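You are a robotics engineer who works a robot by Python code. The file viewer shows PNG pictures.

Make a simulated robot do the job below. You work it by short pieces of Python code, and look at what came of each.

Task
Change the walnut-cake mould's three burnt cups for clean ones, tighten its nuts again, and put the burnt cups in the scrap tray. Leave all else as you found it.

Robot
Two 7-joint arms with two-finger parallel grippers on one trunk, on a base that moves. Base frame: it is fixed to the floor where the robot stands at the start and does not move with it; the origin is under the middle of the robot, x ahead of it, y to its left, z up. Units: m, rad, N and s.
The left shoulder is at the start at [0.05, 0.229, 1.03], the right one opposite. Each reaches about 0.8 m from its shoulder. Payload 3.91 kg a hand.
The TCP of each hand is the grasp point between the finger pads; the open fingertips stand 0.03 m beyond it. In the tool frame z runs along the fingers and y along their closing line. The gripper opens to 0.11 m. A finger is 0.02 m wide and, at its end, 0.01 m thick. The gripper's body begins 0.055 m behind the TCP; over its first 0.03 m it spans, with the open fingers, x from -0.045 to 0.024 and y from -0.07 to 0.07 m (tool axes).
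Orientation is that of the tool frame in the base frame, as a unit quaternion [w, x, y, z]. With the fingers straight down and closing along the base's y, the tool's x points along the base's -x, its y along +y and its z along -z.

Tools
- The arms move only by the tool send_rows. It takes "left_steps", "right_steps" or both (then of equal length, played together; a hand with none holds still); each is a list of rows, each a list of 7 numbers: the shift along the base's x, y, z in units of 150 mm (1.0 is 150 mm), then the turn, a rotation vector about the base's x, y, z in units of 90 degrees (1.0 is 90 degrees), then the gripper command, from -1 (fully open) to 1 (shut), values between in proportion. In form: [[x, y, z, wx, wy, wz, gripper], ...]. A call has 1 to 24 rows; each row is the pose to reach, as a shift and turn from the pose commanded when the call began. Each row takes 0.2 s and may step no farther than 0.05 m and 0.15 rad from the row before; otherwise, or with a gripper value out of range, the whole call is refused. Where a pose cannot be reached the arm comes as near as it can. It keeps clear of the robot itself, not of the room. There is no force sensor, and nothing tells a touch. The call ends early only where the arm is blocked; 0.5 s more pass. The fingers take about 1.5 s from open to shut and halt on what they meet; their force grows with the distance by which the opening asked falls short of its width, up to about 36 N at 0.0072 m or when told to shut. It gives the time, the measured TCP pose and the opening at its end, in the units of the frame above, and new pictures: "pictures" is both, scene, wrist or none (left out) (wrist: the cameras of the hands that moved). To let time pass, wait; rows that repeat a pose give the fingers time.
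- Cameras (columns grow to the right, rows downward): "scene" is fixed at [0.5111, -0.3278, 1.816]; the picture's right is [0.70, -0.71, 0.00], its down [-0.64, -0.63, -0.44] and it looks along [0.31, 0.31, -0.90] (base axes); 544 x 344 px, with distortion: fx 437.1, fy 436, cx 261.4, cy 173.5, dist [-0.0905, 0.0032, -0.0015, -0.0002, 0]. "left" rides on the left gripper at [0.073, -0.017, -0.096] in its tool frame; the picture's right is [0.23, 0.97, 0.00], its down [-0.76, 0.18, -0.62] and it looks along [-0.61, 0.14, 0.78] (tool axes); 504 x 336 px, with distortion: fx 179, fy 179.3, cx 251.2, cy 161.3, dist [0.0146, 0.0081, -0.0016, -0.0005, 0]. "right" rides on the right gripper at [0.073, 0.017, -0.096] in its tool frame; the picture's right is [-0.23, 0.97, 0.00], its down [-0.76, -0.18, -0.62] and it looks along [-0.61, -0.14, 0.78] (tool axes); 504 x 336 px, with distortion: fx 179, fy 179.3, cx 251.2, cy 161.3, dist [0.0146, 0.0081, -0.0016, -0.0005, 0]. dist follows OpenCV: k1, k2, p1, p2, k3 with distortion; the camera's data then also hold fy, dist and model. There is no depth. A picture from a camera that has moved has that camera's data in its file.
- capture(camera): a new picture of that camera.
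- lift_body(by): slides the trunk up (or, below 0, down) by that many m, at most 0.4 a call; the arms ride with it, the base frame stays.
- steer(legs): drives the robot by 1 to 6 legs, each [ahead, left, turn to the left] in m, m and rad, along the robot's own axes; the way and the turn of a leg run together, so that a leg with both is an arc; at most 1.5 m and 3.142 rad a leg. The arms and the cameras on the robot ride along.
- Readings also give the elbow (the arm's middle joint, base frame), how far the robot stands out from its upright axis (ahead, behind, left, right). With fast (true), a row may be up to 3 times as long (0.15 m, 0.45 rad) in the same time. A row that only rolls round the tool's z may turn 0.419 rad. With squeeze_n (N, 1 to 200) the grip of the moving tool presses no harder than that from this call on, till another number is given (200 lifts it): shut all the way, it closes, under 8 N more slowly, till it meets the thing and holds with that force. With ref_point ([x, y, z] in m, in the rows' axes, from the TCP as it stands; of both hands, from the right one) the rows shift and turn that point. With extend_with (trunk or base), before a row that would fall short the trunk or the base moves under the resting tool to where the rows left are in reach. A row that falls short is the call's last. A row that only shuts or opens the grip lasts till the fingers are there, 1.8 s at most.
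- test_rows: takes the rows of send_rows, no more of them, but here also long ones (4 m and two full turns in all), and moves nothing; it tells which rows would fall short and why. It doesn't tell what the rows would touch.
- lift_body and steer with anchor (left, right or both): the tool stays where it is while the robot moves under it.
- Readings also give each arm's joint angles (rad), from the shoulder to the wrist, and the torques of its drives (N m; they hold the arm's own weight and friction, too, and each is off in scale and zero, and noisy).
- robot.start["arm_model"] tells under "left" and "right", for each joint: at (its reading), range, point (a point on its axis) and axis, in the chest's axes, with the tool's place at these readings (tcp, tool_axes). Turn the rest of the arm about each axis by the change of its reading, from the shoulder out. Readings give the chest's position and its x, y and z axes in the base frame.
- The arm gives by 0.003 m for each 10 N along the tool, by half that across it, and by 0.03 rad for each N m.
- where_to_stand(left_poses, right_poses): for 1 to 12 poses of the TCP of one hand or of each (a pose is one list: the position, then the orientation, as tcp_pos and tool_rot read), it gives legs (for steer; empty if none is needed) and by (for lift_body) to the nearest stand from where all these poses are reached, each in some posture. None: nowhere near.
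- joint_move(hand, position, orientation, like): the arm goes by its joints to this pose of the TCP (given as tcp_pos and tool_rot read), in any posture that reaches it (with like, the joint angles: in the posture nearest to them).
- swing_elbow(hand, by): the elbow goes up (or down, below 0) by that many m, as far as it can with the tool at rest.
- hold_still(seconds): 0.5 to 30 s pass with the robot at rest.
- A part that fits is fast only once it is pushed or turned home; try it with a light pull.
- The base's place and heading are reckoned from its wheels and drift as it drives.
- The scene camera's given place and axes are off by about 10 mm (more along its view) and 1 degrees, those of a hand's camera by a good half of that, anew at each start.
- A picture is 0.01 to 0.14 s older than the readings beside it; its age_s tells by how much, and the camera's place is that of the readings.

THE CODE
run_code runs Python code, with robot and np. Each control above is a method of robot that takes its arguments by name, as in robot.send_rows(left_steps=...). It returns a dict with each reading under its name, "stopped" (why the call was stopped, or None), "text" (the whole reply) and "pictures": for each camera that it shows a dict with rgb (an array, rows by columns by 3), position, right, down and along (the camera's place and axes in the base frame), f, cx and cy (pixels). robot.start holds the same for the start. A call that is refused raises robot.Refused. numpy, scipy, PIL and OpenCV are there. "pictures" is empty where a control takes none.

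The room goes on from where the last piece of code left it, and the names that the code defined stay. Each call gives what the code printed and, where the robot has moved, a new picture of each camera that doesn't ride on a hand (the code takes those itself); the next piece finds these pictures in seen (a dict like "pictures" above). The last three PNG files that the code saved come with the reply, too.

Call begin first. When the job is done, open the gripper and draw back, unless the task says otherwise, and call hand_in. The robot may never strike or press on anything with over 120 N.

Request:
begin()

```text
The code runs in /workdir/runs/start0.
clock: 0.0
left_tcp_pos: [0.4754, 0.227, 1.0175]
left_tool_rot: [0.0, 0.0, 1.0, 0.0]
left_width: 0.11
left_joint angles: [1.754, 0.738, -1.264, 1.56, -1.426, 1.998, -2.265]
left_joint torques: [19.13, -1.85, 3.81, -1.19, 0.13, -0.01, -0.13]
left_elbow: [0.2899, 0.422, 1.0823]
right_tcp_pos: [0.3429, -0.0785, 1.0467]
right_tool_rot: [0.0, 0.0, 1.0, 0.001]
right_width: 0.1098
right_joint angles: [1.796, 0.45, -1.114, 1.894, -1.168, 2.011, -1.559]
right_joint torques: [10.66, -1.46, 4.68, -1.93, 0.17, 0.29, -0.03]
right_elbow: [0.3278, -0.35, 1.1046]
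trunk travel left (down, up): [-0.25, 0.253]
robot x, y, heading: [0.0019, -0.0024, -0.004]
stands out: [0.524, 0.295, 0.494, 0.414]
chest position: [0.0, 0.0003, 1.0297]
chest axes: [[1.0, 0.0, 0.0], [0.0, 1.0, 0.0], [0.0, 0.0, 1.0]]
at 0 s; pictures: scene
```

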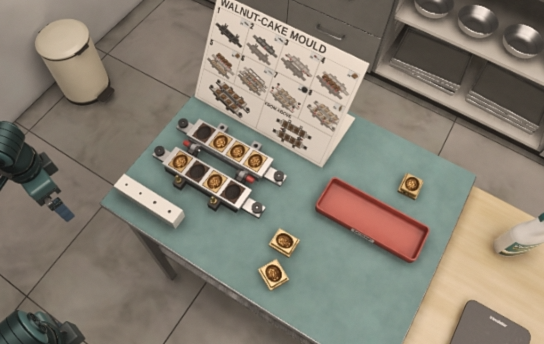

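```python
import cv2, json
from PIL import Image
print(robot.start.keys())
for k,v in robot.start.items():
    if k not in ('pictures','text'): print(k, v)
p=robot.start['pictures']['scene']
print({k:v for k,v in p.items() if k!='rgb'})
im=Image.fromarray(p['rgb'])
im.resize((1632,1032),Image.LANCZOS).save('s0.png')
im.crop((180,0,380,180)).resize((1400,1260),Image.LANCZOS).save('s1.png')
im.crop((100,100,320,300)).resize((1320,1200),Image.LANCZOS).save('s2.png')
```

```text
dict_keys(['stopped', 'text', 'clock', 'left_tcp_pos', 'left_tool_rot', 'left_width', 'left_joint angles', 'left_joint torques', 'left_elbow', 'right_tcp_pos', 'right_tool_rot', 'right_width', 'right_joint angles', 'right_joint torques', 'right_elbow', 'trunk travel left (down, up)', 'robot x, y, heading', 'stands out', 'chest position', 'chest axes', 'pictures', 'arm_model'])
stopped None
clock 0.0
left_tcp_pos [0.4754, 0.227, 1.0175]
left_tool_rot [0.0, 0.0, 1.0, 0.0]
left_width 0.11
left_joint angles [1.754, 0.738, -1.264, 1.56, -1.426, 1.998, -2.265]
left_joint torques [19.13, -1.85, 3.81, -1.19, 0.13, -0.01, -0.13]
left_elbow [0.2899, 0.422, 1.0823]
right_tcp_pos [0.3429, -0.0785, 1.0467]
right_tool_rot [0.0, 0.0, 1.0, 0.001]
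right_width 0.1098
right_joint angles [1.796, 0.45, -1.114, 1.894, -1.168, 2.011, -1.559]
right_joint torques [10.66, -1.46, 4.68, -1.93, 0.17, 0.29, -0.03]
right_elbow [0.3278, -0.35, 1.1046]
trunk travel left (down, up) [-0.25, 0.253]
robot x, y, heading [0.0019, -0.0024, -0.004]
stands out [0.524, 0.295, 0.494, 0.414]
chest position [0.0, 0.0003, 1.0297]
chest axes [[1.0, 0.0, 0.0], [0.0, 1.0, 0.0], [0.0, 0.0, 1.0]]
arm_model {'left': {'at': [1.75458, 0.73793, -1.26432, 1.55945, -1.42628, 1.99893, -2.26596], 'range': [[-1.15192, 2.96706], [-0.40143, 2.56563], [-2.56563, 2.56563], [0.03491, 2.51327], [-2.86234, 2.86234], [-2.00713, 2.00713], [-3.00197, 3.00197]], 'point': [[0.05, 0.1646, 0.0], [0.05, 0.229, 0.0], [0.1176, 0.2916, 0.0126], [0.287, 0.4235, 0.0502], [0.3574, 0.3701, 0.0927], [0.4765, 0.2278, 0.1774], [0.4765, 0.2278, 0.1224]], 'axis': [[0.0, -1.0, 0.0], [-0.1828, 0.0, 0.9832], [-0.7273, -0.6728, -0.1352], [0.3738, -0.2232, -0.9002], [-0.5837, 0.6977, -0.4154], [0.7671, 0.6415, -0.0005], [0.0002, 0.0004, 1.0]], 'slides': [False, False, False, False, False, False, False], 'tcp': [0.4765, 0.2277, -0.0126], 'tool_axes': [[-1.0, -0.0013, 0.0002], [-0.0013, 1.0, -0.0004], [-0.0002, -0.0004, -1.0]]}, 'right': {'at': [1.79594, 0.45117, -1.11335, 1.89316, -1.16797, 2.00992, -1.55928], 'range': [[-1.15192, 2.96706], [-0.40143, 2.56563], [-2.56563, 2.56563], [0.03491, 2.51327], [-2.86234, 2.86234], [-2.00713, 2.00713], [-3.00197, 3.00197]], 'point': [[0.05, -0.1646, 0.0], [0.05, -0.229, 0.0], [0.1316, -0.2695, 0.0187], [0.3276, -0.348, 0.0726], [0.3451, -0.2644, 0.1207], [0.3431, -0.08, 0.2079], [0.3431, -0.0798, 0.1529]], 'axis': [[0.0, -1.0, 0.0], [0.2232, 0.0, -0.9748], [0.8773, -0.436, 0.2008], [-0.3879, -0.3974, 0.8316], [-0.0098, 0.904, 0.4275], [-0.9999, -0.0108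, -0.0001], [0.0001, 0.0025, -1.0]], 'slides': [False, False, False, False, False, False, False], 'tcp': [0.3431, -0.0795, 0.0179], 'tool_axes': [[-1.0, 0.0007, -0.0001], [0.0007, 1.0, 0.0025], [0.0001, 0.0025, -1.0]]}}
{'position': array([ 0.5111, -0.3278,  1.816 ]), 'right': array([ 0.705 , -0.7092,  0.    ]), 'down': array([-0.6364, -0.6326, -0.4414]), 'along': array([ 0.3131,  0.3112, -0.8973]), 'f': 437.1, 'cx': 261.4, 'cy': 173.5, 'fy': 436.0, 'dist': array([-0.0905,  0.0032, -0.0015, -0.0002,  0.    ]), 'model': 'radial', 'age_s': 0.026}
at 0 s; pictures: s0.png, s1.png, s2.png
```

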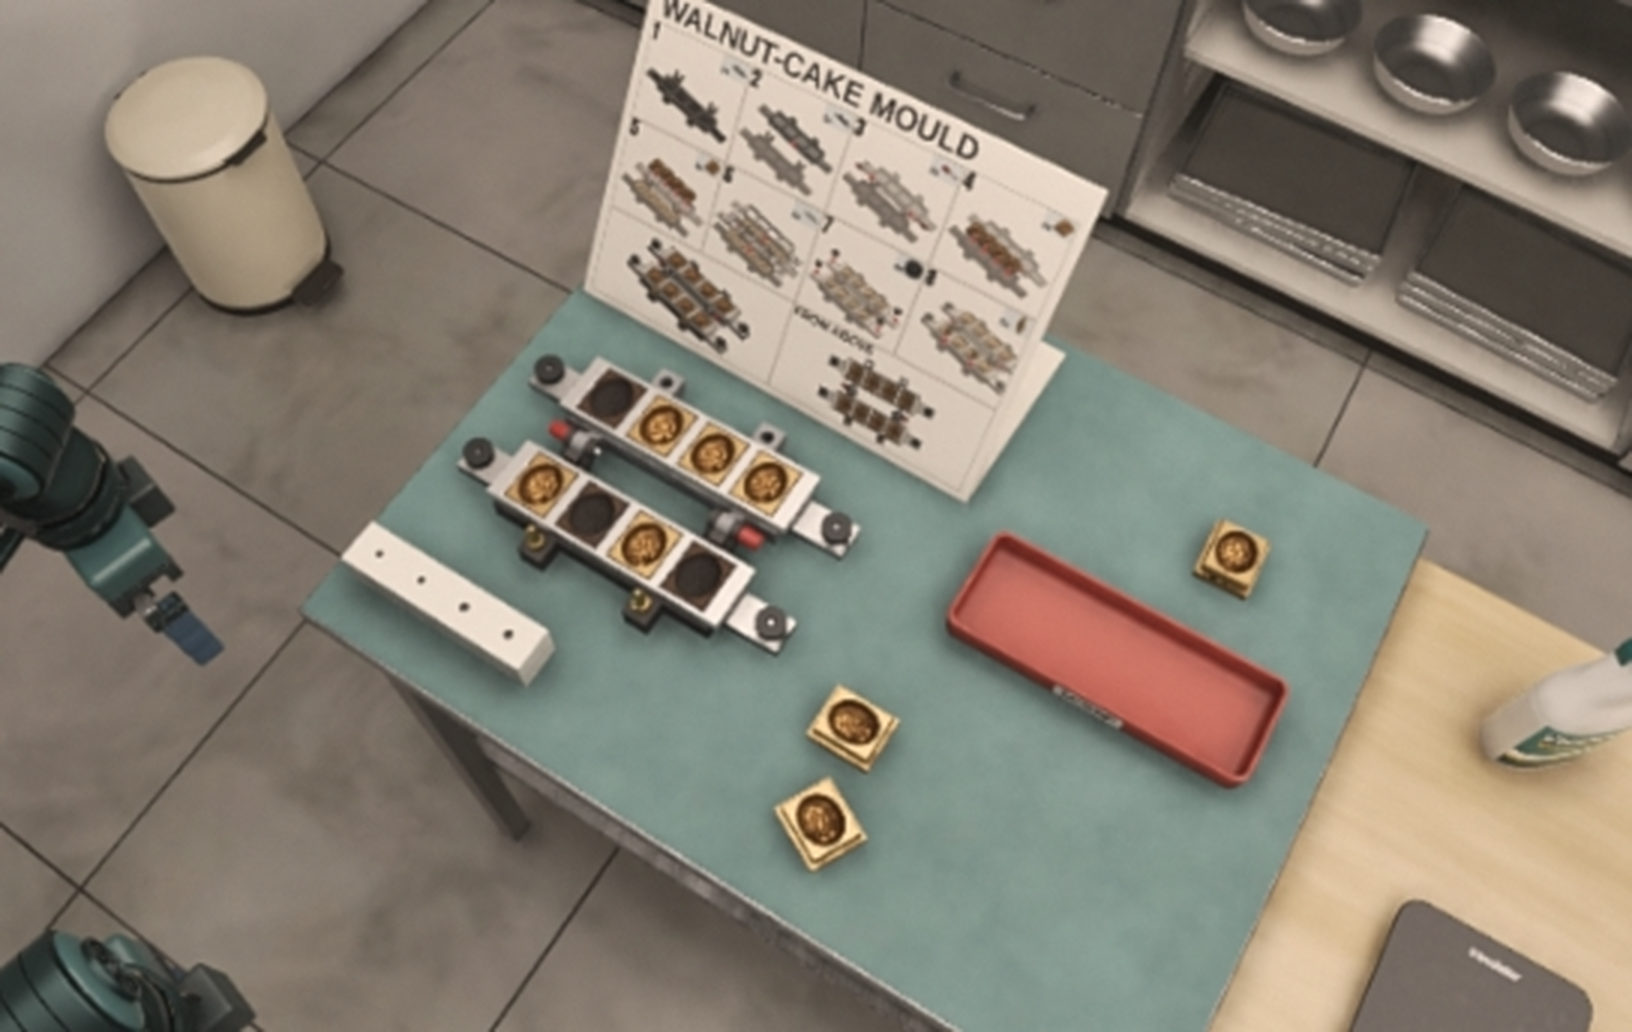

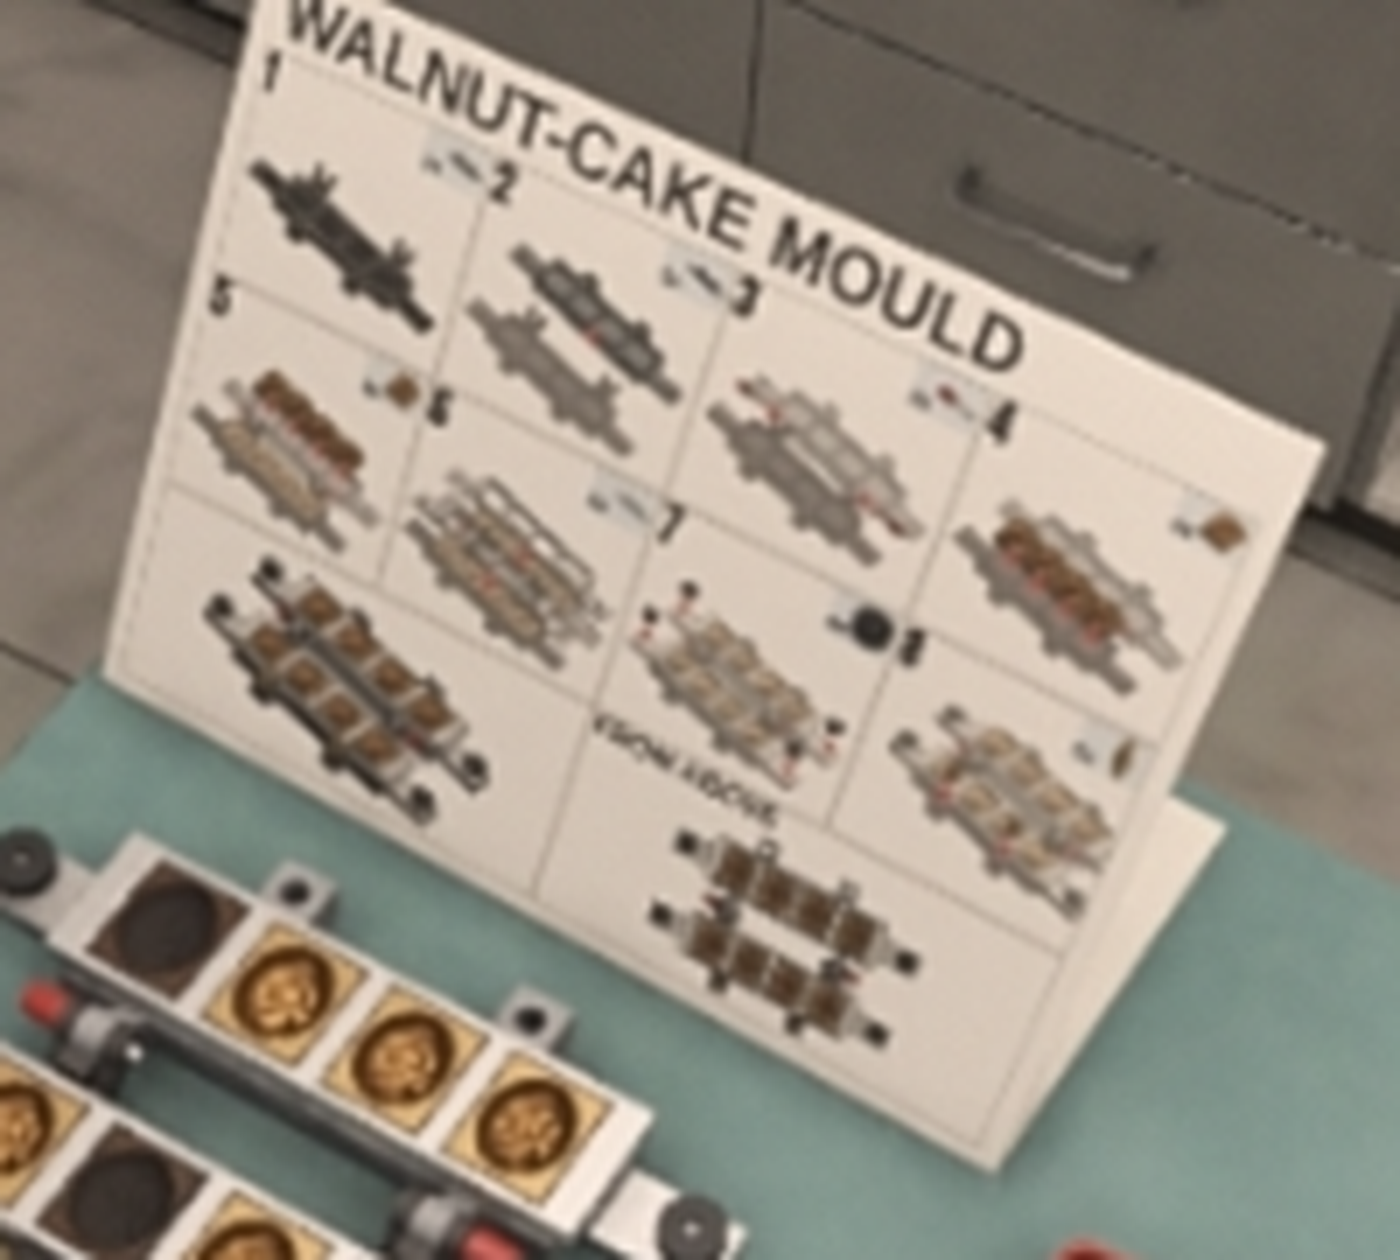

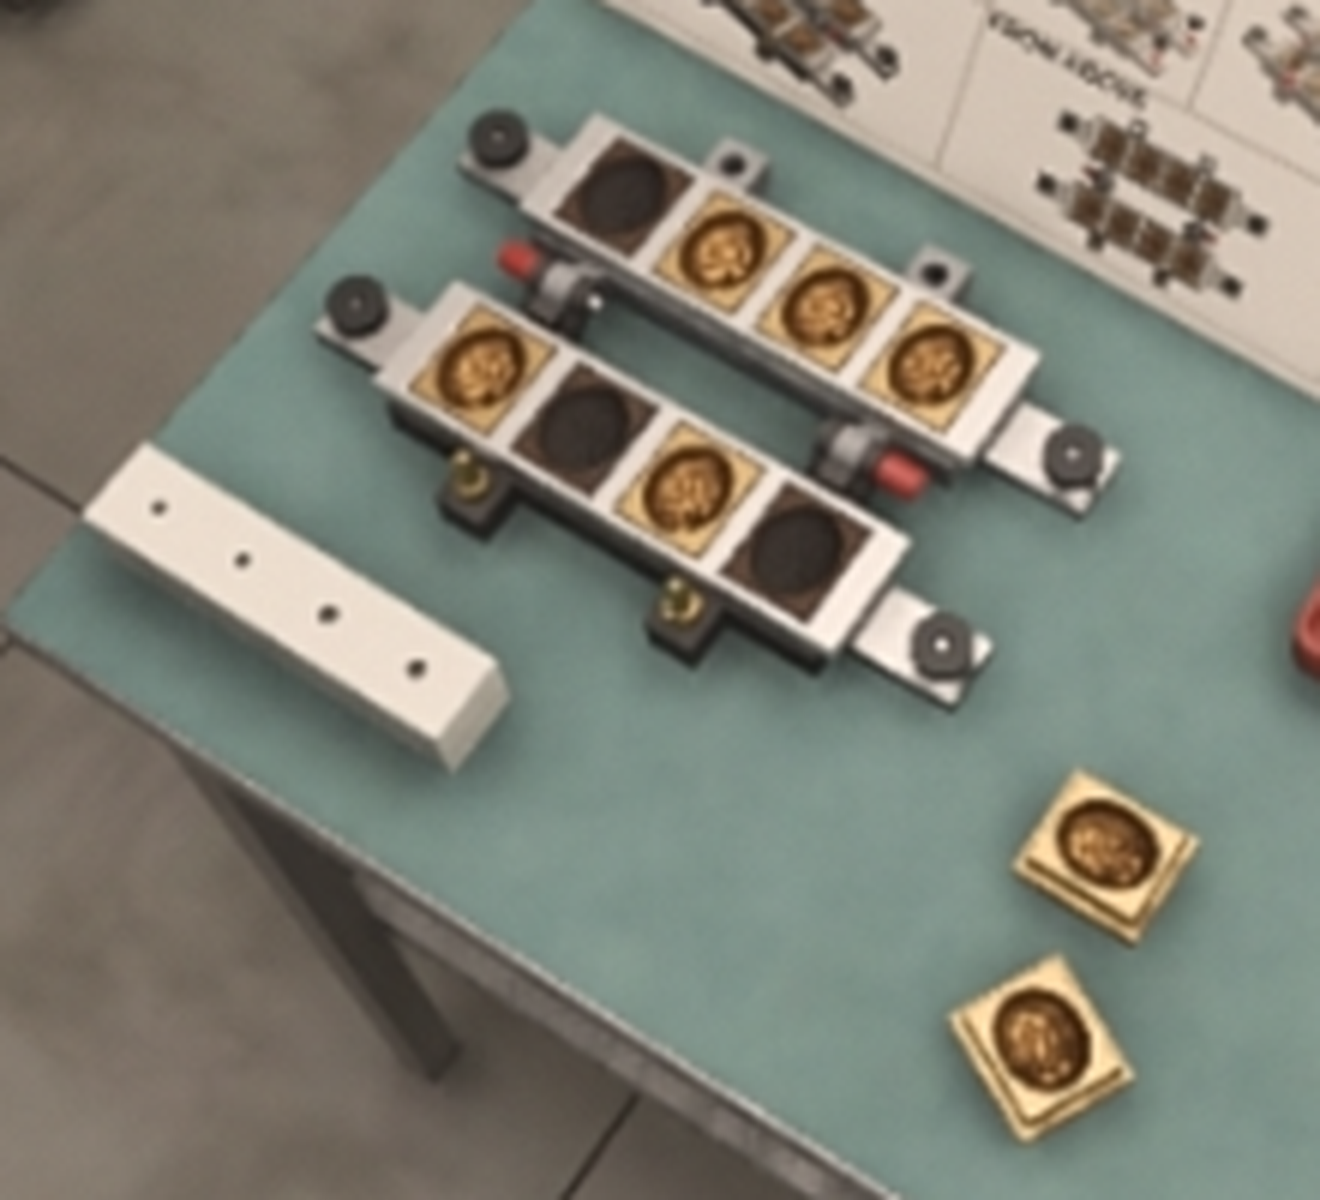

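```python
import time
from scipy.spatial.transform import Rotation as Rot
def cam_K(p): return np.array([[p['f'],0,p['cx']],[0,p.get('fy',p['f']),p['cy']],[0,0,1.]])
def cam_R(p): return np.array([p['right'],p['down'],p['along']]).T
def ray(p,u,v):
    x=cv2.undistortPoints(np.array([[[u,v]]],float),cam_K(p),np.array(p['dist'],float))[0,0]
    d=cam_R(p)@np.array([x[0],x[1],1.]); return d/np.linalg.norm(d)
def hit(p,u,v,z):
    d=ray(p,u,v); o=np.array(p['position']); return o+d*(z-o[2])/d[2]
def proj(p,P):
    P=np.atleast_2d(np.array(P,float)); c=(P-np.array(p['position']))@cam_R(p)
    uv,_=cv2.projectPoints(c,np.zeros(3),np.zeros(3),cam_K(p),np.array(p['dist'],float)); return uv[:,0]
def tri(obs):
    A=np.zeros((3,3));b=np.zeros(3)
    for p,u,v in obs:
        d=ray(p,u,v);M=np.eye(3)-np.outer(d,d);A+=M;b+=M@np.array(p['position'])
    X=np.linalg.solve(A,b)
    return X,[np.round(proj(p,X)[0]-[u,v],1) for p,u,v in obs]
def save(p,name,box=None,s=3):
    im=Image.fromarray(p['rgb'] if isinstance(p,dict) else p)
    if box: im=im.crop(box)
    im.resize((int(im.width*s),int(im.height*s)),Image.LANCZOS).save(name)
r=robot.capture(camera='left'); print(r['text']); pl=r['pictures']['left']
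r=robot.capture(camera='right'); pr=r['pictures']['right']
print({k:v for k,v in pl.items() if k!='rgb'})
save(pl,'l.png');save(pr,'r.png')
ps=robot.start['pictures']['scene']
for z in (0.7,0.75,0.8,0.85,0.9):
    print(z,[np.round(hit(ps,u/3,v/3,z)[:2],3) for u,v in [(302,610),(585,290),(1427,530),(478,452),(771,622),(548,369),(836,527)]])
```

```text
taken
{'position': array([0.4036, 0.212 , 1.1137]), 'right': array([-2.293e-01,  9.733e-01,  9.000e-04]), 'down': array([0.7617, 0.1788, 0.6227]), 'along': array([ 0.606 ,  0.1434, -0.7824]), 'f': 179.0, 'cx': 251.2, 'cy': 161.3, 'fy': 179.3, 'dist': array([ 0.0146,  0.0081, -0.0016, -0.0005,  0.    ]), 'model': 'radial', 'age_s': 0.029}
0.7 [array([0.519, 0.311]), array([0.944, 0.396]), array([ 1.331, -0.389]), array([0.742, 0.324]), array([ 0.818, -0.005]), array([0.854, 0.349]), array([0.93, 0.02])]
0.75 [array([0.518, 0.283]), array([0.925, 0.364]), array([ 1.294, -0.386]), array([0.732, 0.295]), array([ 0.805, -0.02 ]), array([0.838, 0.318]), array([0.911, 0.004])]
0.8 [array([0.518, 0.254]), array([0.906, 0.331]), array([ 1.258, -0.384]), array([0.722, 0.266]), array([ 0.791, -0.034]), array([0.823, 0.288]), array([ 0.893, -0.011])]
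0.85 [array([0.518, 0.225]), array([0.886, 0.299]), array([ 1.221, -0.381]), array([0.711, 0.237]), array([ 0.777, -0.049]), array([0.807, 0.258]), array([ 0.874, -0.027])]
0.9 [array([0.517, 0.197]), array([0.867, 0.266]), array([ 1.184, -0.378]), array([0.701, 0.208]), array([ 0.763, -0.063]), array([0.792, 0.228]), array([ 0.855, -0.043])]
at 0 s; pictures: l.png, r.png
```

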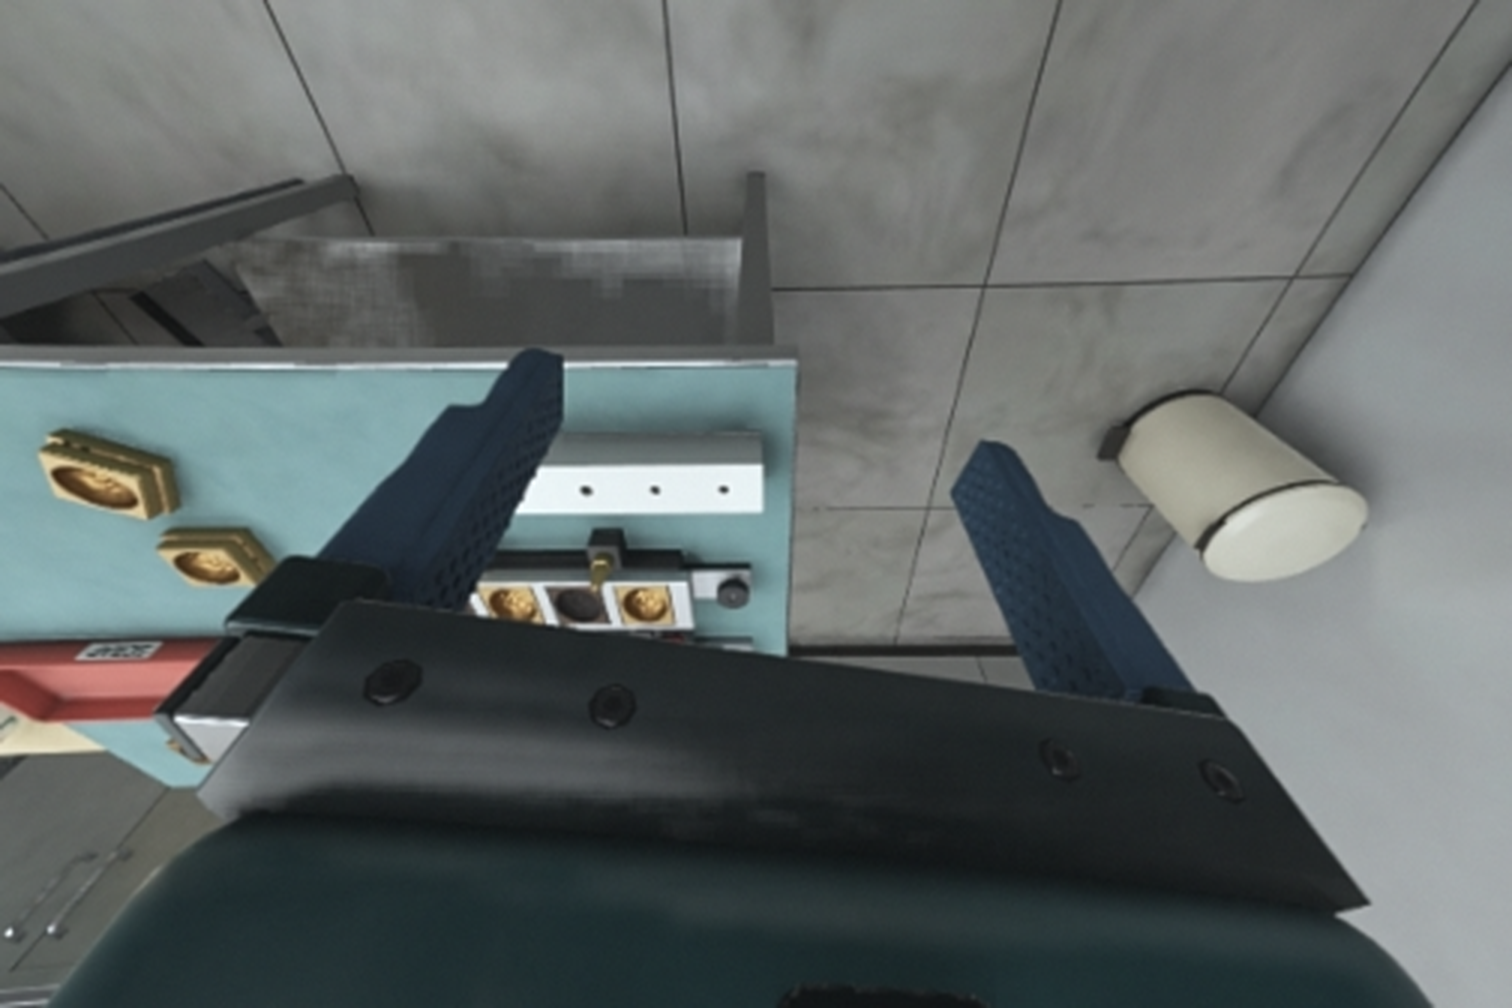

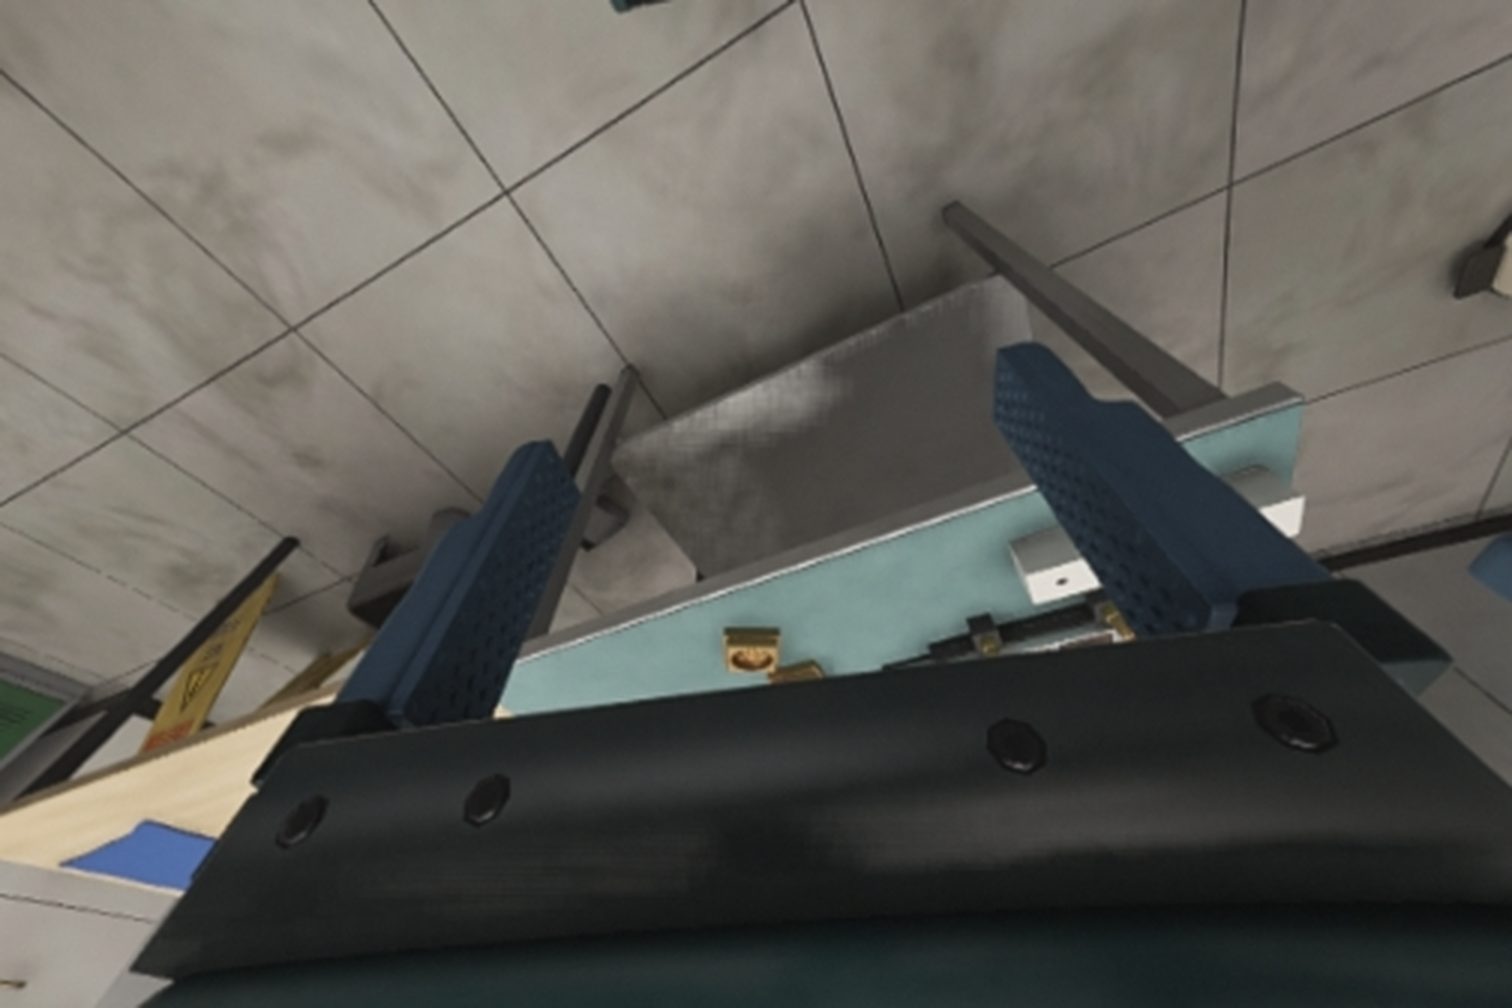

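```python
def T3(*o): return tri([(p,(u+.5)/3-.5,(v+.5)/3-.5) for p,u,v in o])
print('corner',T3((ps,302,610),(pl,797,364),(pr,1303,401)))
print('hole4',T3((ps,508,634),(pr,1062,580)))
print('hole1',T3((ps,379,553),(pl,723,489)))
print('hole2',T3((ps,421,580),(pl,655,490)))
print('hole3',T3((ps,464,607),(pl,586,490)))
print('nut',T3((ps,478,452),(pl,735,595)))
print('cup',T3((ps,820,818),(pl,93,487),(pr,752,658)))
print(robot.start['text'])
```

```text
corner (array([0.52787005, 0.25428415, 0.82408605]), [array([ 0.3, -6. ]), array([-6.9, -5.3]), array([ 3.1, -3.1])])
hole4 (array([0.61996286, 0.08664165, 0.87351216]), [array([-1.2, -1.2]), array([-2.1, -0.2])])
hole1 (array([0.59901902, 0.23087724, 0.85750387]), [array([-1., -5.]), array([-4.3, -5.4])])
hole2 (array([0.61078983, 0.19035375, 0.85321684]), [array([-0.7, -5.7]), array([-4.6, -6.3])])
hole3 (array([0.62238699, 0.14865649, 0.8496587 ]), [array([-0.3, -6.1]), array([-4.7, -6.7])])
nut (array([0.7198084 , 0.2616338 , 0.83459705]), [array([-1.9, -4.7]), array([-4. , -4.1])])
cup (array([ 0.71339141, -0.16921243,  0.83094422]), [array([ 1.6, -9.3]), array([-12.9,  -5.5]), array([-0.2, -3. ])])
clock: 0.0
left_tcp_pos: [0.4754, 0.227, 1.0175]
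left_tool_rot: [0.0, 0.0, 1.0, 0.0]
left_width: 0.11
left_joint angles: [1.754, 0.738, -1.264, 1.56, -1.426, 1.998, -2.265]
left_joint torques: [19.13, -1.85, 3.81, -1.19, 0.13, -0.01, -0.13]
left_elbow: [0.2899, 0.422, 1.0823]
right_tcp_pos: [0.3429, -0.0785, 1.0467]
right_tool_rot: [0.0, 0.0, 1.0, 0.001]
right_width: 0.1098
right_joint angles: [1.796, 0.45, -1.114, 1.894, -1.168, 2.011, -1.559]
right_joint torques: [10.66, -1.46, 4.68, -1.93, 0.17, 0.29, -0.03]
right_elbow: [0.3278, -0.35, 1.1046]
trunk travel left (down, up): [-0.25, 0.253]
robot x, y, heading: [0.0019, -0.0024, -0.004]
stands out: [0.524, 0.295, 0.494, 0.414]
chest position: [0.0, 0.0003, 1.0297]
chest axes: [[1.0, 0.0, 0.0], [0.0, 1.0, 0.0], [0.0, 0.0, 1.0]]
at 0 s; pictures: none, as the robot has not moved
```

```python
def S(u,v,z): return np.round(hit(ps,(u+.5)/3-.5,(v+.5)/3-.5,z),3)
for n,u,v,z in [('c0',302,610,.81),('front',955,1030,.81),('c1',585,290,.81),('c2',1427,530,.81),('nutNL',478,452,.84),('nutNR',771,622,.84),('nutFL',548,369,.84),('nutFR',836,527,.84),('cupA',853,722,.83),('cupB',820,818,.83),('cupC',1237,550,.83),('tray',1118,660,.82),('signL',585,290,.81),('signR',967,500,.81),('leg',520,835,0.)]:
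    print(n,S(u,v,z))
def qdown(yaw):  # tool down, yaw about base z from the default
    R=Rot.from_euler('z',yaw)*Rot.from_quat([0,1,0,0]); q=R.as_quat(); return [q[3],q[0],q[1],q[2]]
th=0.22
for poses in ([[0.72,0.26,0.86],[0.82,0.28,0.86],[0.79,-0.03,0.86],[0.89,-0.01,0.86]],):
    r=robot.where_to_stand(left_poses=[list(p)+qdown(th) for p in poses]); print(r['text'])
    r=robot.where_to_stand(left_poses=[list(p)+qdown(th) for p in poses[:2]],right_poses=[list(p)+qdown(th) for p in poses[2:]+[[1.13,-0.25,0.86]]]); print(r['text'])
```

```text
c0 [0.518 0.25  0.81 ]
front [ 0.656 -0.358  0.81 ]
c1 [0.902 0.326 0.81 ]
c2 [ 1.25  -0.382  0.81 ]
nutNL [0.713 0.244 0.84 ]
nutNR [ 0.78  -0.045  0.84 ]
nutFL [0.811 0.265 0.84 ]
nutFR [ 0.878 -0.023  0.84 ]
cupA [ 0.768 -0.147  0.83 ]
cupB [ 0.696 -0.182  0.83 ]
cupC [ 1.103 -0.273  0.83 ]
tray [ 0.96  -0.262  0.82 ]
signL [0.902 0.326 0.81 ]
signR [ 0.987 -0.076  0.81 ]
leg [0.538 0.22  0.   ]
legs: [[0.375, -0.15, 0.0]]
by: 0.0
legs: None
by: None
at 0 s; pictures: scene
```

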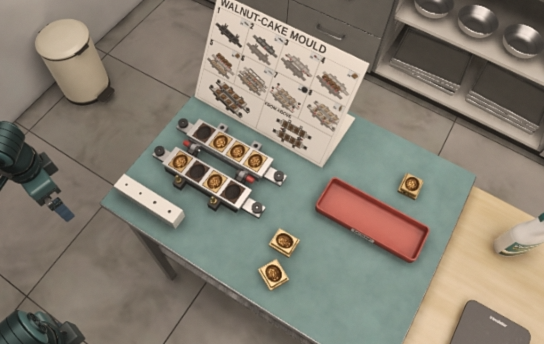

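```python
from scipy.optimize import least_squares
AM=robot.start['arm_model']
def fk(h,q):
    m=AM[h]; R=np.eye(3); t=np.zeros(3); pts=[]
    for i in range(7):
        a=np.array(m['axis'][i]);a=a/np.linalg.norm(a);p=np.array(m['point'][i])
        pts.append(R@p+t)
        Ri=Rot.from_rotvec(a*(q[i]-m['at'][i])).as_matrix()
        t=R@(p-Ri@p)+t; R=R@Ri
    return R@np.array(m['tcp'])+t, R@np.array(m['tool_axes']).T, pts
def Rdown(yaw,pitch=0.): # pitch>0: fingers lean ahead (along yaw'ed x)
    return (Rot.from_euler('z',yaw)*Rot.from_euler('y',-pitch)*Rot.from_quat([0,1,0,0])).as_matrix()
def ik(h,P,R,q0=None,w=1e-3):
    m=AM[h]; lo=np.array(m['range'])[:,0]+.02; hi=np.array(m['range'])[:,1]-.02
    q0=np.clip(m['at'] if q0 is None else q0,lo+1e-3,hi-1e-3)
    def f(q):
        p,Rr,_=fk(h,q); return np.r_[p-P,0.2*Rot.from_matrix(Rr@R.T).as_rotvec(),w*(q-q0)]
    s=least_squares(f,q0,bounds=(lo,hi)); return s.x,np.linalg.norm(s.fun[:6])
for dz in (-0.1,-0.17,-0.25,-0.32,-0.4):
  for y in (0.0,0.229):
    out=[]
    for x in (0.35,0.45,0.5,0.55,0.6,0.63,0.66):
        q,e=ik('left',np.array([x,y,dz]),Rdown(0)); out.append(round(e*1000))
    print(dz,y,out)
q,e=ik('left',np.array([.55,.15,-.2]),Rdown(0));print(q.round(2),e)
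q,e=ik('right',np.array([.55,-.15,-.2]),Rdown(0));print(q.round(2),e)
```

```text
-0.1 0.0 [0, 0, 0, 0, 0, 14, 34]
-0.1 0.229 [0, 0, 0, 0, 0, 0, 6]
-0.17 0.0 [0, 0, 0, 0, 0, 9, 29]
-0.17 0.229 [0, 0, 0, 0, 0, 0, 1]
-0.25 0.0 [0, 0, 0, 0, 0, 11, 31]
-0.25 0.229 [0, 0, 0, 0, 0, 0, 3]
-0.32 0.0 [0, 0, 0, 0, 0, 19, 39]
-0.32 0.229 [0, 0, 0, 0, 0, 0, 11]
-0.4 0.0 [0, 0, 0, 0, 15, 35, 55]
-0.4 0.229 [0, 0, 0, 0, 0, 5, 26]
[ 1.47  0.49 -1.44  1.32 -1.68  1.63 -2.32] 2.782037316314269e-06
[ 1.49  0.49 -1.47  1.32 -1.66  1.61 -2.32] 7.531306411206746e-06
at 0 s; pictures: none, as the robot has not moved
```

```python
ST={k:v for k,v in robot.start.items()}
GR={'left':-1.0,'right':-1.0}
def upd(r):
    for k,v in r.items():
        if k not in('pictures',): ST[k]=v
    return r
def q2R(q): return Rot.from_quat([q[1],q[2],q[3],q[0]]).as_matrix()
def R2q(R): q=Rot.from_matrix(R).as_quat(); return [float(q[3]),float(q[0]),float(q[1]),float(q[2])]
def pose(h): return np.array(ST[h+'_tcp_pos'],float),q2R(ST[h+'_tool_rot'])
CMD={h:pose(h) for h in('left','right')}
def sync(hs=('left','right')):
    for h in hs: CMD[h]=pose(h)
def gw(w): return float(np.clip(1-2*w/0.11,-1,1))
def mkrows(h,P=None,R=None,g=None,step=0.04,astep=0.13,n=None,rv=None):
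    P0,R0=CMD[h]
    P=P0 if P is None else np.array(P,float); R=R0 if R is None else R
    d=P-P0; rv=Rot.from_matrix(R@R0.T).as_rotvec() if rv is None else np.array(rv,float)
    if n is None: n=max(1,int(np.ceil(max(np.linalg.norm(d)/step,np.linalg.norm(rv)/astep))))
    g=GR[h] if g is None else g
    return [list(map(float,np.r_[d*(i+1)/n/0.15,rv*(i+1)/n/(np.pi/2),g])) for i in range(n)]
def mv(h,P=None,R=None,g=None,step=0.04,astep=0.13,rv=None,quiet=False,**kw):
    P0,R0=CMD[h]
    P=P0 if P is None else np.array(P,float)
    if rv is None: rv=Rot.from_matrix((R0 if R is None else R)@R0.T).as_rotvec()
    rv=np.array(rv,float)
    n=max(1,int(np.ceil(max(np.linalg.norm(P-P0)/step,np.linalg.norm(rv)/astep))))
    k=int(np.ceil(n/24))
    for j in range(k):
        Pj=P0+(P-P0)*(j+1)/k; Rj=Rot.from_rotvec(rv*(j+1)/k).as_matrix()@R0
        rows=mkrows(h,Pj,Rj,g,n=int(np.ceil(n/k)),rv=rv/k)
        r=upd(robot.send_rows(**{h+'_steps':rows},**kw))
        CMD[h]=(Pj,Rj)
        if g is not None: GR[h]=g
        if r['stopped']:
            print('STOPPED',r['stopped']); print(r['text']); sync([h]); raise RuntimeError('stopped')
    if not quiet: rep(h)
    return r
def rep(h):
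    p,R=pose(h)
    print(h,'t',ST['clock'],'p',p,'err',np.round((p-CMD[h][0])*1000,1),'rerr',np.round(Rot.from_matrix(R@CMD[h][1].T).as_rotvec(),3),'w',ST[h+'_width'],'q',np.round(ST[h+'_joint angles'],2),'tq',ST[h+'_joint torques'])
def cap(h):
    p=robot.capture(camera=h)['pictures'][h]
    if h in('left','right'): p['tcp']=pose(h); p['hand']=h; p['width']=ST[h+'_width']
    return p
r=upd(robot.lift_body(by=0.08)); sync(); print(r['text'])
print(robot.test_rows(right_steps=mkrows('right',rv=[0,0,-1.5]))['text'])
r=mv('right',P=CMD['right'][0]+[-0.05,-0.08,0],rv=[0,0,-1.5]); print(r['text'])
p=cap('right'); save(p,'r.png')
```

```text
clock: 1.5
left_tcp_pos: [0.476, 0.2276, 1.0966]
left_tool_rot: [-0.001, 0.0, 1.0, 0.0]
left_width: 0.11
left_joint angles: [1.754, 0.738, -1.265, 1.56, -1.426, 1.998, -2.267]
left_joint torques: [20.28, -2.04, 3.69, -1.31, 0.27, 0.08, -0.14]
left_elbow: [0.2866, 0.4267, 1.158]
right_tcp_pos: [0.3448, -0.0802, 1.1278]
right_tool_rot: [0.0, 0.001, 1.0, 0.001]
right_width: 0.1098
right_joint angles: [1.792, 0.45, -1.112, 1.894, -1.169, 2.011, -1.559]
right_joint torques: [11.49, -1.81, 5.09, -2.06, 0.28, 0.4, -0.1]
right_elbow: [0.3281, -0.3477, 1.1825]
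trunk travel left (down, up): [-0.33, 0.173]
robot x, y, heading: [0.0019, -0.0024, -0.004]
stands out: [0.525, 0.295, 0.494, 0.414]
chest position: [0.0009, -0.0002, 1.1099]
chest axes: [[1.0, 0.0, -0.0002], [0.0, 1.0, 0.0], [0.0002, 0.0, 1.0]]
every row is in reach
right t 4.4 p [ 0.2934 -0.158   1.1283] err [-1.4  2.2  0.5] rerr [-0.001 -0.002  0.001] w 0.1098 q [ 2.25  0.83 -1.53  2.15 -0.89  1.75 -0.25] tq [8.34, -3.88, 4.07, -3.68, 0.23, 0.33, -0.19]
clock: 4.4
left_tcp_pos: [0.4764, 0.2274, 1.0982]
left_tool_rot: [0.0, 0.0, 1.0, 0.0]
left_width: 0.11
left_joint angles: [1.756, 0.738, -1.265, 1.559, -1.426, 1.998, -2.267]
left_joint torques: [19.5, -1.82, 3.27, -0.8, 0.12, -0.01, -0.07]
left_elbow: [0.2857, 0.4248, 1.1595]
right_tcp_pos: [0.2934, -0.158, 1.1283]
right_tool_rot: [0.002, 0.682, 0.731, 0.001]
right_width: 0.1098
right_joint angles: [2.246, 0.829, -1.531, 2.147, -0.892, 1.752, -0.25]
right_joint torques: [8.34, -3.88, 4.07, -3.68, 0.23, 0.33, -0.19]
right_elbow: [0.2222, -0.4433, 1.2512]
right joints allow a turn about the tool's z of: [3.665, -2.793]
trunk travel left (down, up): [-0.33, 0.173]
robot x, y, heading: [0.0019, -0.0024, -0.004]
stands out: [0.525, 0.295, 0.494, 0.503]
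chest position: [0.0007, -0.0002, 1.1096]
chest axes: [[1.0, 0.0, 0.0], [0.0, 1.0, 0.0], [0.0, 0.0, 1.0]]
at 4 s; pictures: scene, r.png
```

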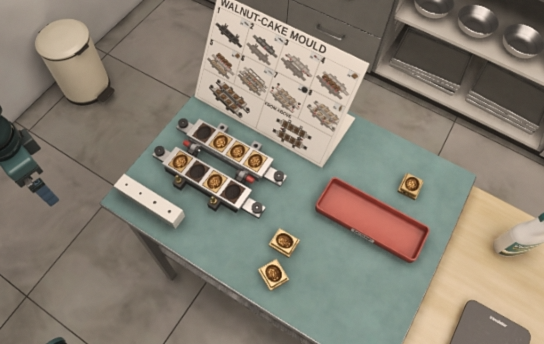

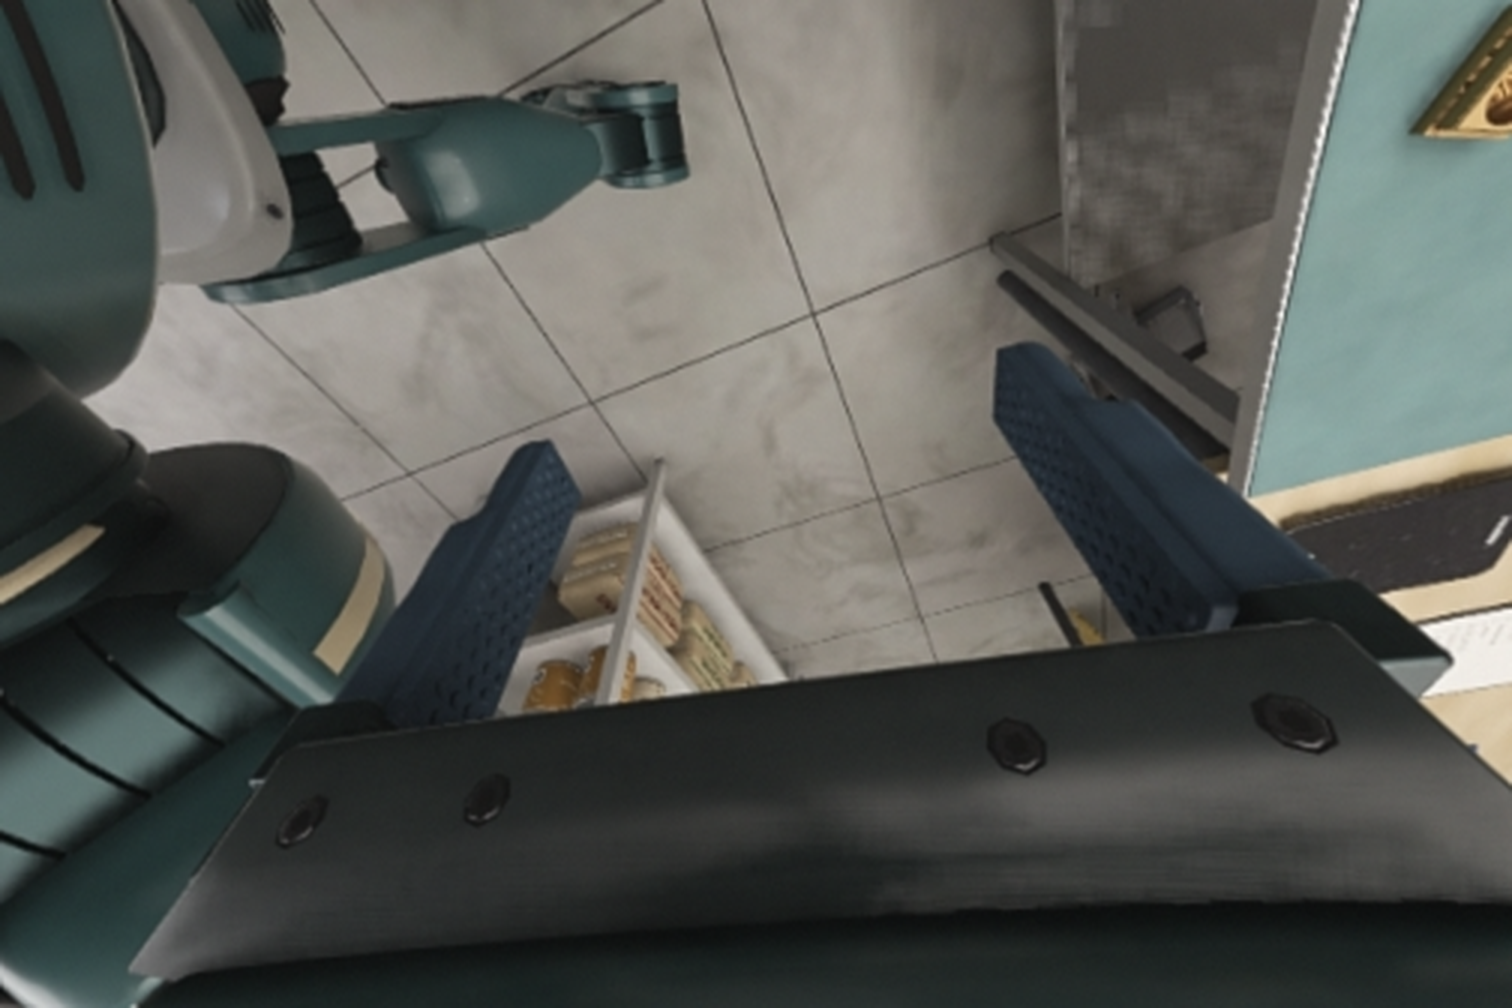

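```python
def H(p,u,v,z,s=3): return np.round(hit(p,(u+.5)/s-.5,(v+.5)/s-.5,z),3)
for z in (0.05,0.1,0.15,0.2): print('wheel',z,H(p,688,170,z),H(p,680,85,z))
for z in (0.3,0.4,0.5,0.6): print('knee',z,H(p,205,290,z),H(p,380,170,z))
print('leg',H(p,992,240,0.), H(pl,755,173,0),H(pl,345,178,0),H(pr,945,207,0),H(pr,628,368,0))
print('edge',H(p,1355,5,.81),H(p,1250,497,.81))
print('shelf',tri([(pl,740/3,237/3),(pr,1000/3,278/3)]))
for z in (.15,.2,.25,.3):print(z,H(p,1062,100,z),H(pl,500,237,z),H(pr,800,365,z))
```

```text
wheel 0.05 [ 0.161 -0.234  0.05 ] [ 0.178 -0.109  0.05 ]
wheel 0.1 [ 0.167 -0.228  0.1  ] [ 0.183 -0.108  0.1  ]
wheel 0.15 [ 0.173 -0.221  0.15 ] [ 0.189 -0.107  0.15 ]
wheel 0.2 [ 0.18  -0.215  0.2  ] [ 0.194 -0.106  0.2  ]
knee 0.3 [-0.639 -0.254  0.3  ] [-0.256 -0.135  0.3  ]
knee 0.4 [-0.537 -0.236  0.4  ] [-0.195 -0.129  0.4  ]
knee 0.5 [-0.435 -0.217  0.5  ] [-0.134 -0.124  0.5  ]
knee 0.6 [-0.332 -0.199  0.6  ] [-0.074 -0.118  0.6  ]
leg [ 0.763 -0.47   0.   ] [0.567 0.253 0.   ] [ 0.751 -0.461  0.   ] [0.58  0.242 0.   ] [ 0.754 -0.475  0.   ]
edge [ 0.642 -0.126  0.81 ] [ 0.738 -0.504  0.81 ]
shelf (array([0.6036373 , 0.23699998, 0.32742116]), [array([-0.9,  1.2]), array([ 0.6, -1.4])])
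0.15 [ 0.792 -0.226  0.15 ] [ 0.735 -0.145  0.15 ] [ 0.763 -0.083  0.15 ]
0.2 [ 0.769 -0.22   0.2  ] [ 0.718 -0.126  0.2  ] [ 0.739 -0.082  0.2  ]
0.25 [ 0.747 -0.213  0.25 ] [ 0.7   -0.108  0.25 ] [ 0.714 -0.081  0.25 ]
0.3 [ 0.724 -0.207  0.3  ] [ 0.683 -0.089  0.3  ] [ 0.689 -0.08   0.3  ]
at 4 s; pictures: none, as the robot has not moved
```

```python
mv('right',P=[0.33,-0.2,1.128],rv=[0,0,1.5])
r=upd(robot.steer(legs=[[0,0,0.226],[0.265,-0.117,0]])); sync(); print(r['text'])
pl=cap('left');pr=cap('right');save(pl,'l.png');save(pr,'r.png')
```

```text
right t 7.3 p [ 0.3289 -0.2012  1.1282] err [-1.1 -1.2  0.2] rerr [0.002 0.004 0.002] w 0.1098 q [ 2.11  0.92 -1.45  2.06 -1.    1.88 -1.89] tq [8.76, -3.74, 5.07, -3.1, 0.29, 0.46, -0.15]
clock: 10.4
left_tcp_pos: [0.7049, 0.2768, 1.0969]
left_tool_rot: [0.0, -0.113, 0.994, -0.001]
left_width: 0.11
left_joint angles: [1.754, 0.738, -1.265, 1.56, -1.426, 1.997, -2.265]
left_joint torques: [19.03, -1.26, 3.57, -0.89, 0.08, 0.02, -0.15]
left_elbow: [0.4784, 0.4235, 1.163]
right_tcp_pos: [0.6567, -0.1728, 1.1285]
right_tool_rot: [-0.002, -0.111, 0.994, 0.003]
right_width: 0.1098
right_joint angles: [2.108, 0.918, -1.449, 2.056, -1.0, 1.876, -1.888]
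right_joint torques: [8.81, -3.52, 4.2, -2.75, 0.21, 0.32, -0.04]
right_elbow: [0.6141, -0.4548, 1.2169]
trunk travel left (down, up): [-0.331, 0.172]
robot x, y, heading: [0.2924, -0.0525, 0.221]
stands out: [0.525, 0.295, 0.494, 0.525]
chest position: [0.2914, -0.0512, 1.1108]
chest axes: [[0.9747, 0.2235, -0.0003], [-0.2235, 0.9747, 0.0], [0.0002, 0.0, 1.0]]
at 10 s; pictures: scene, l.png, r.png
```

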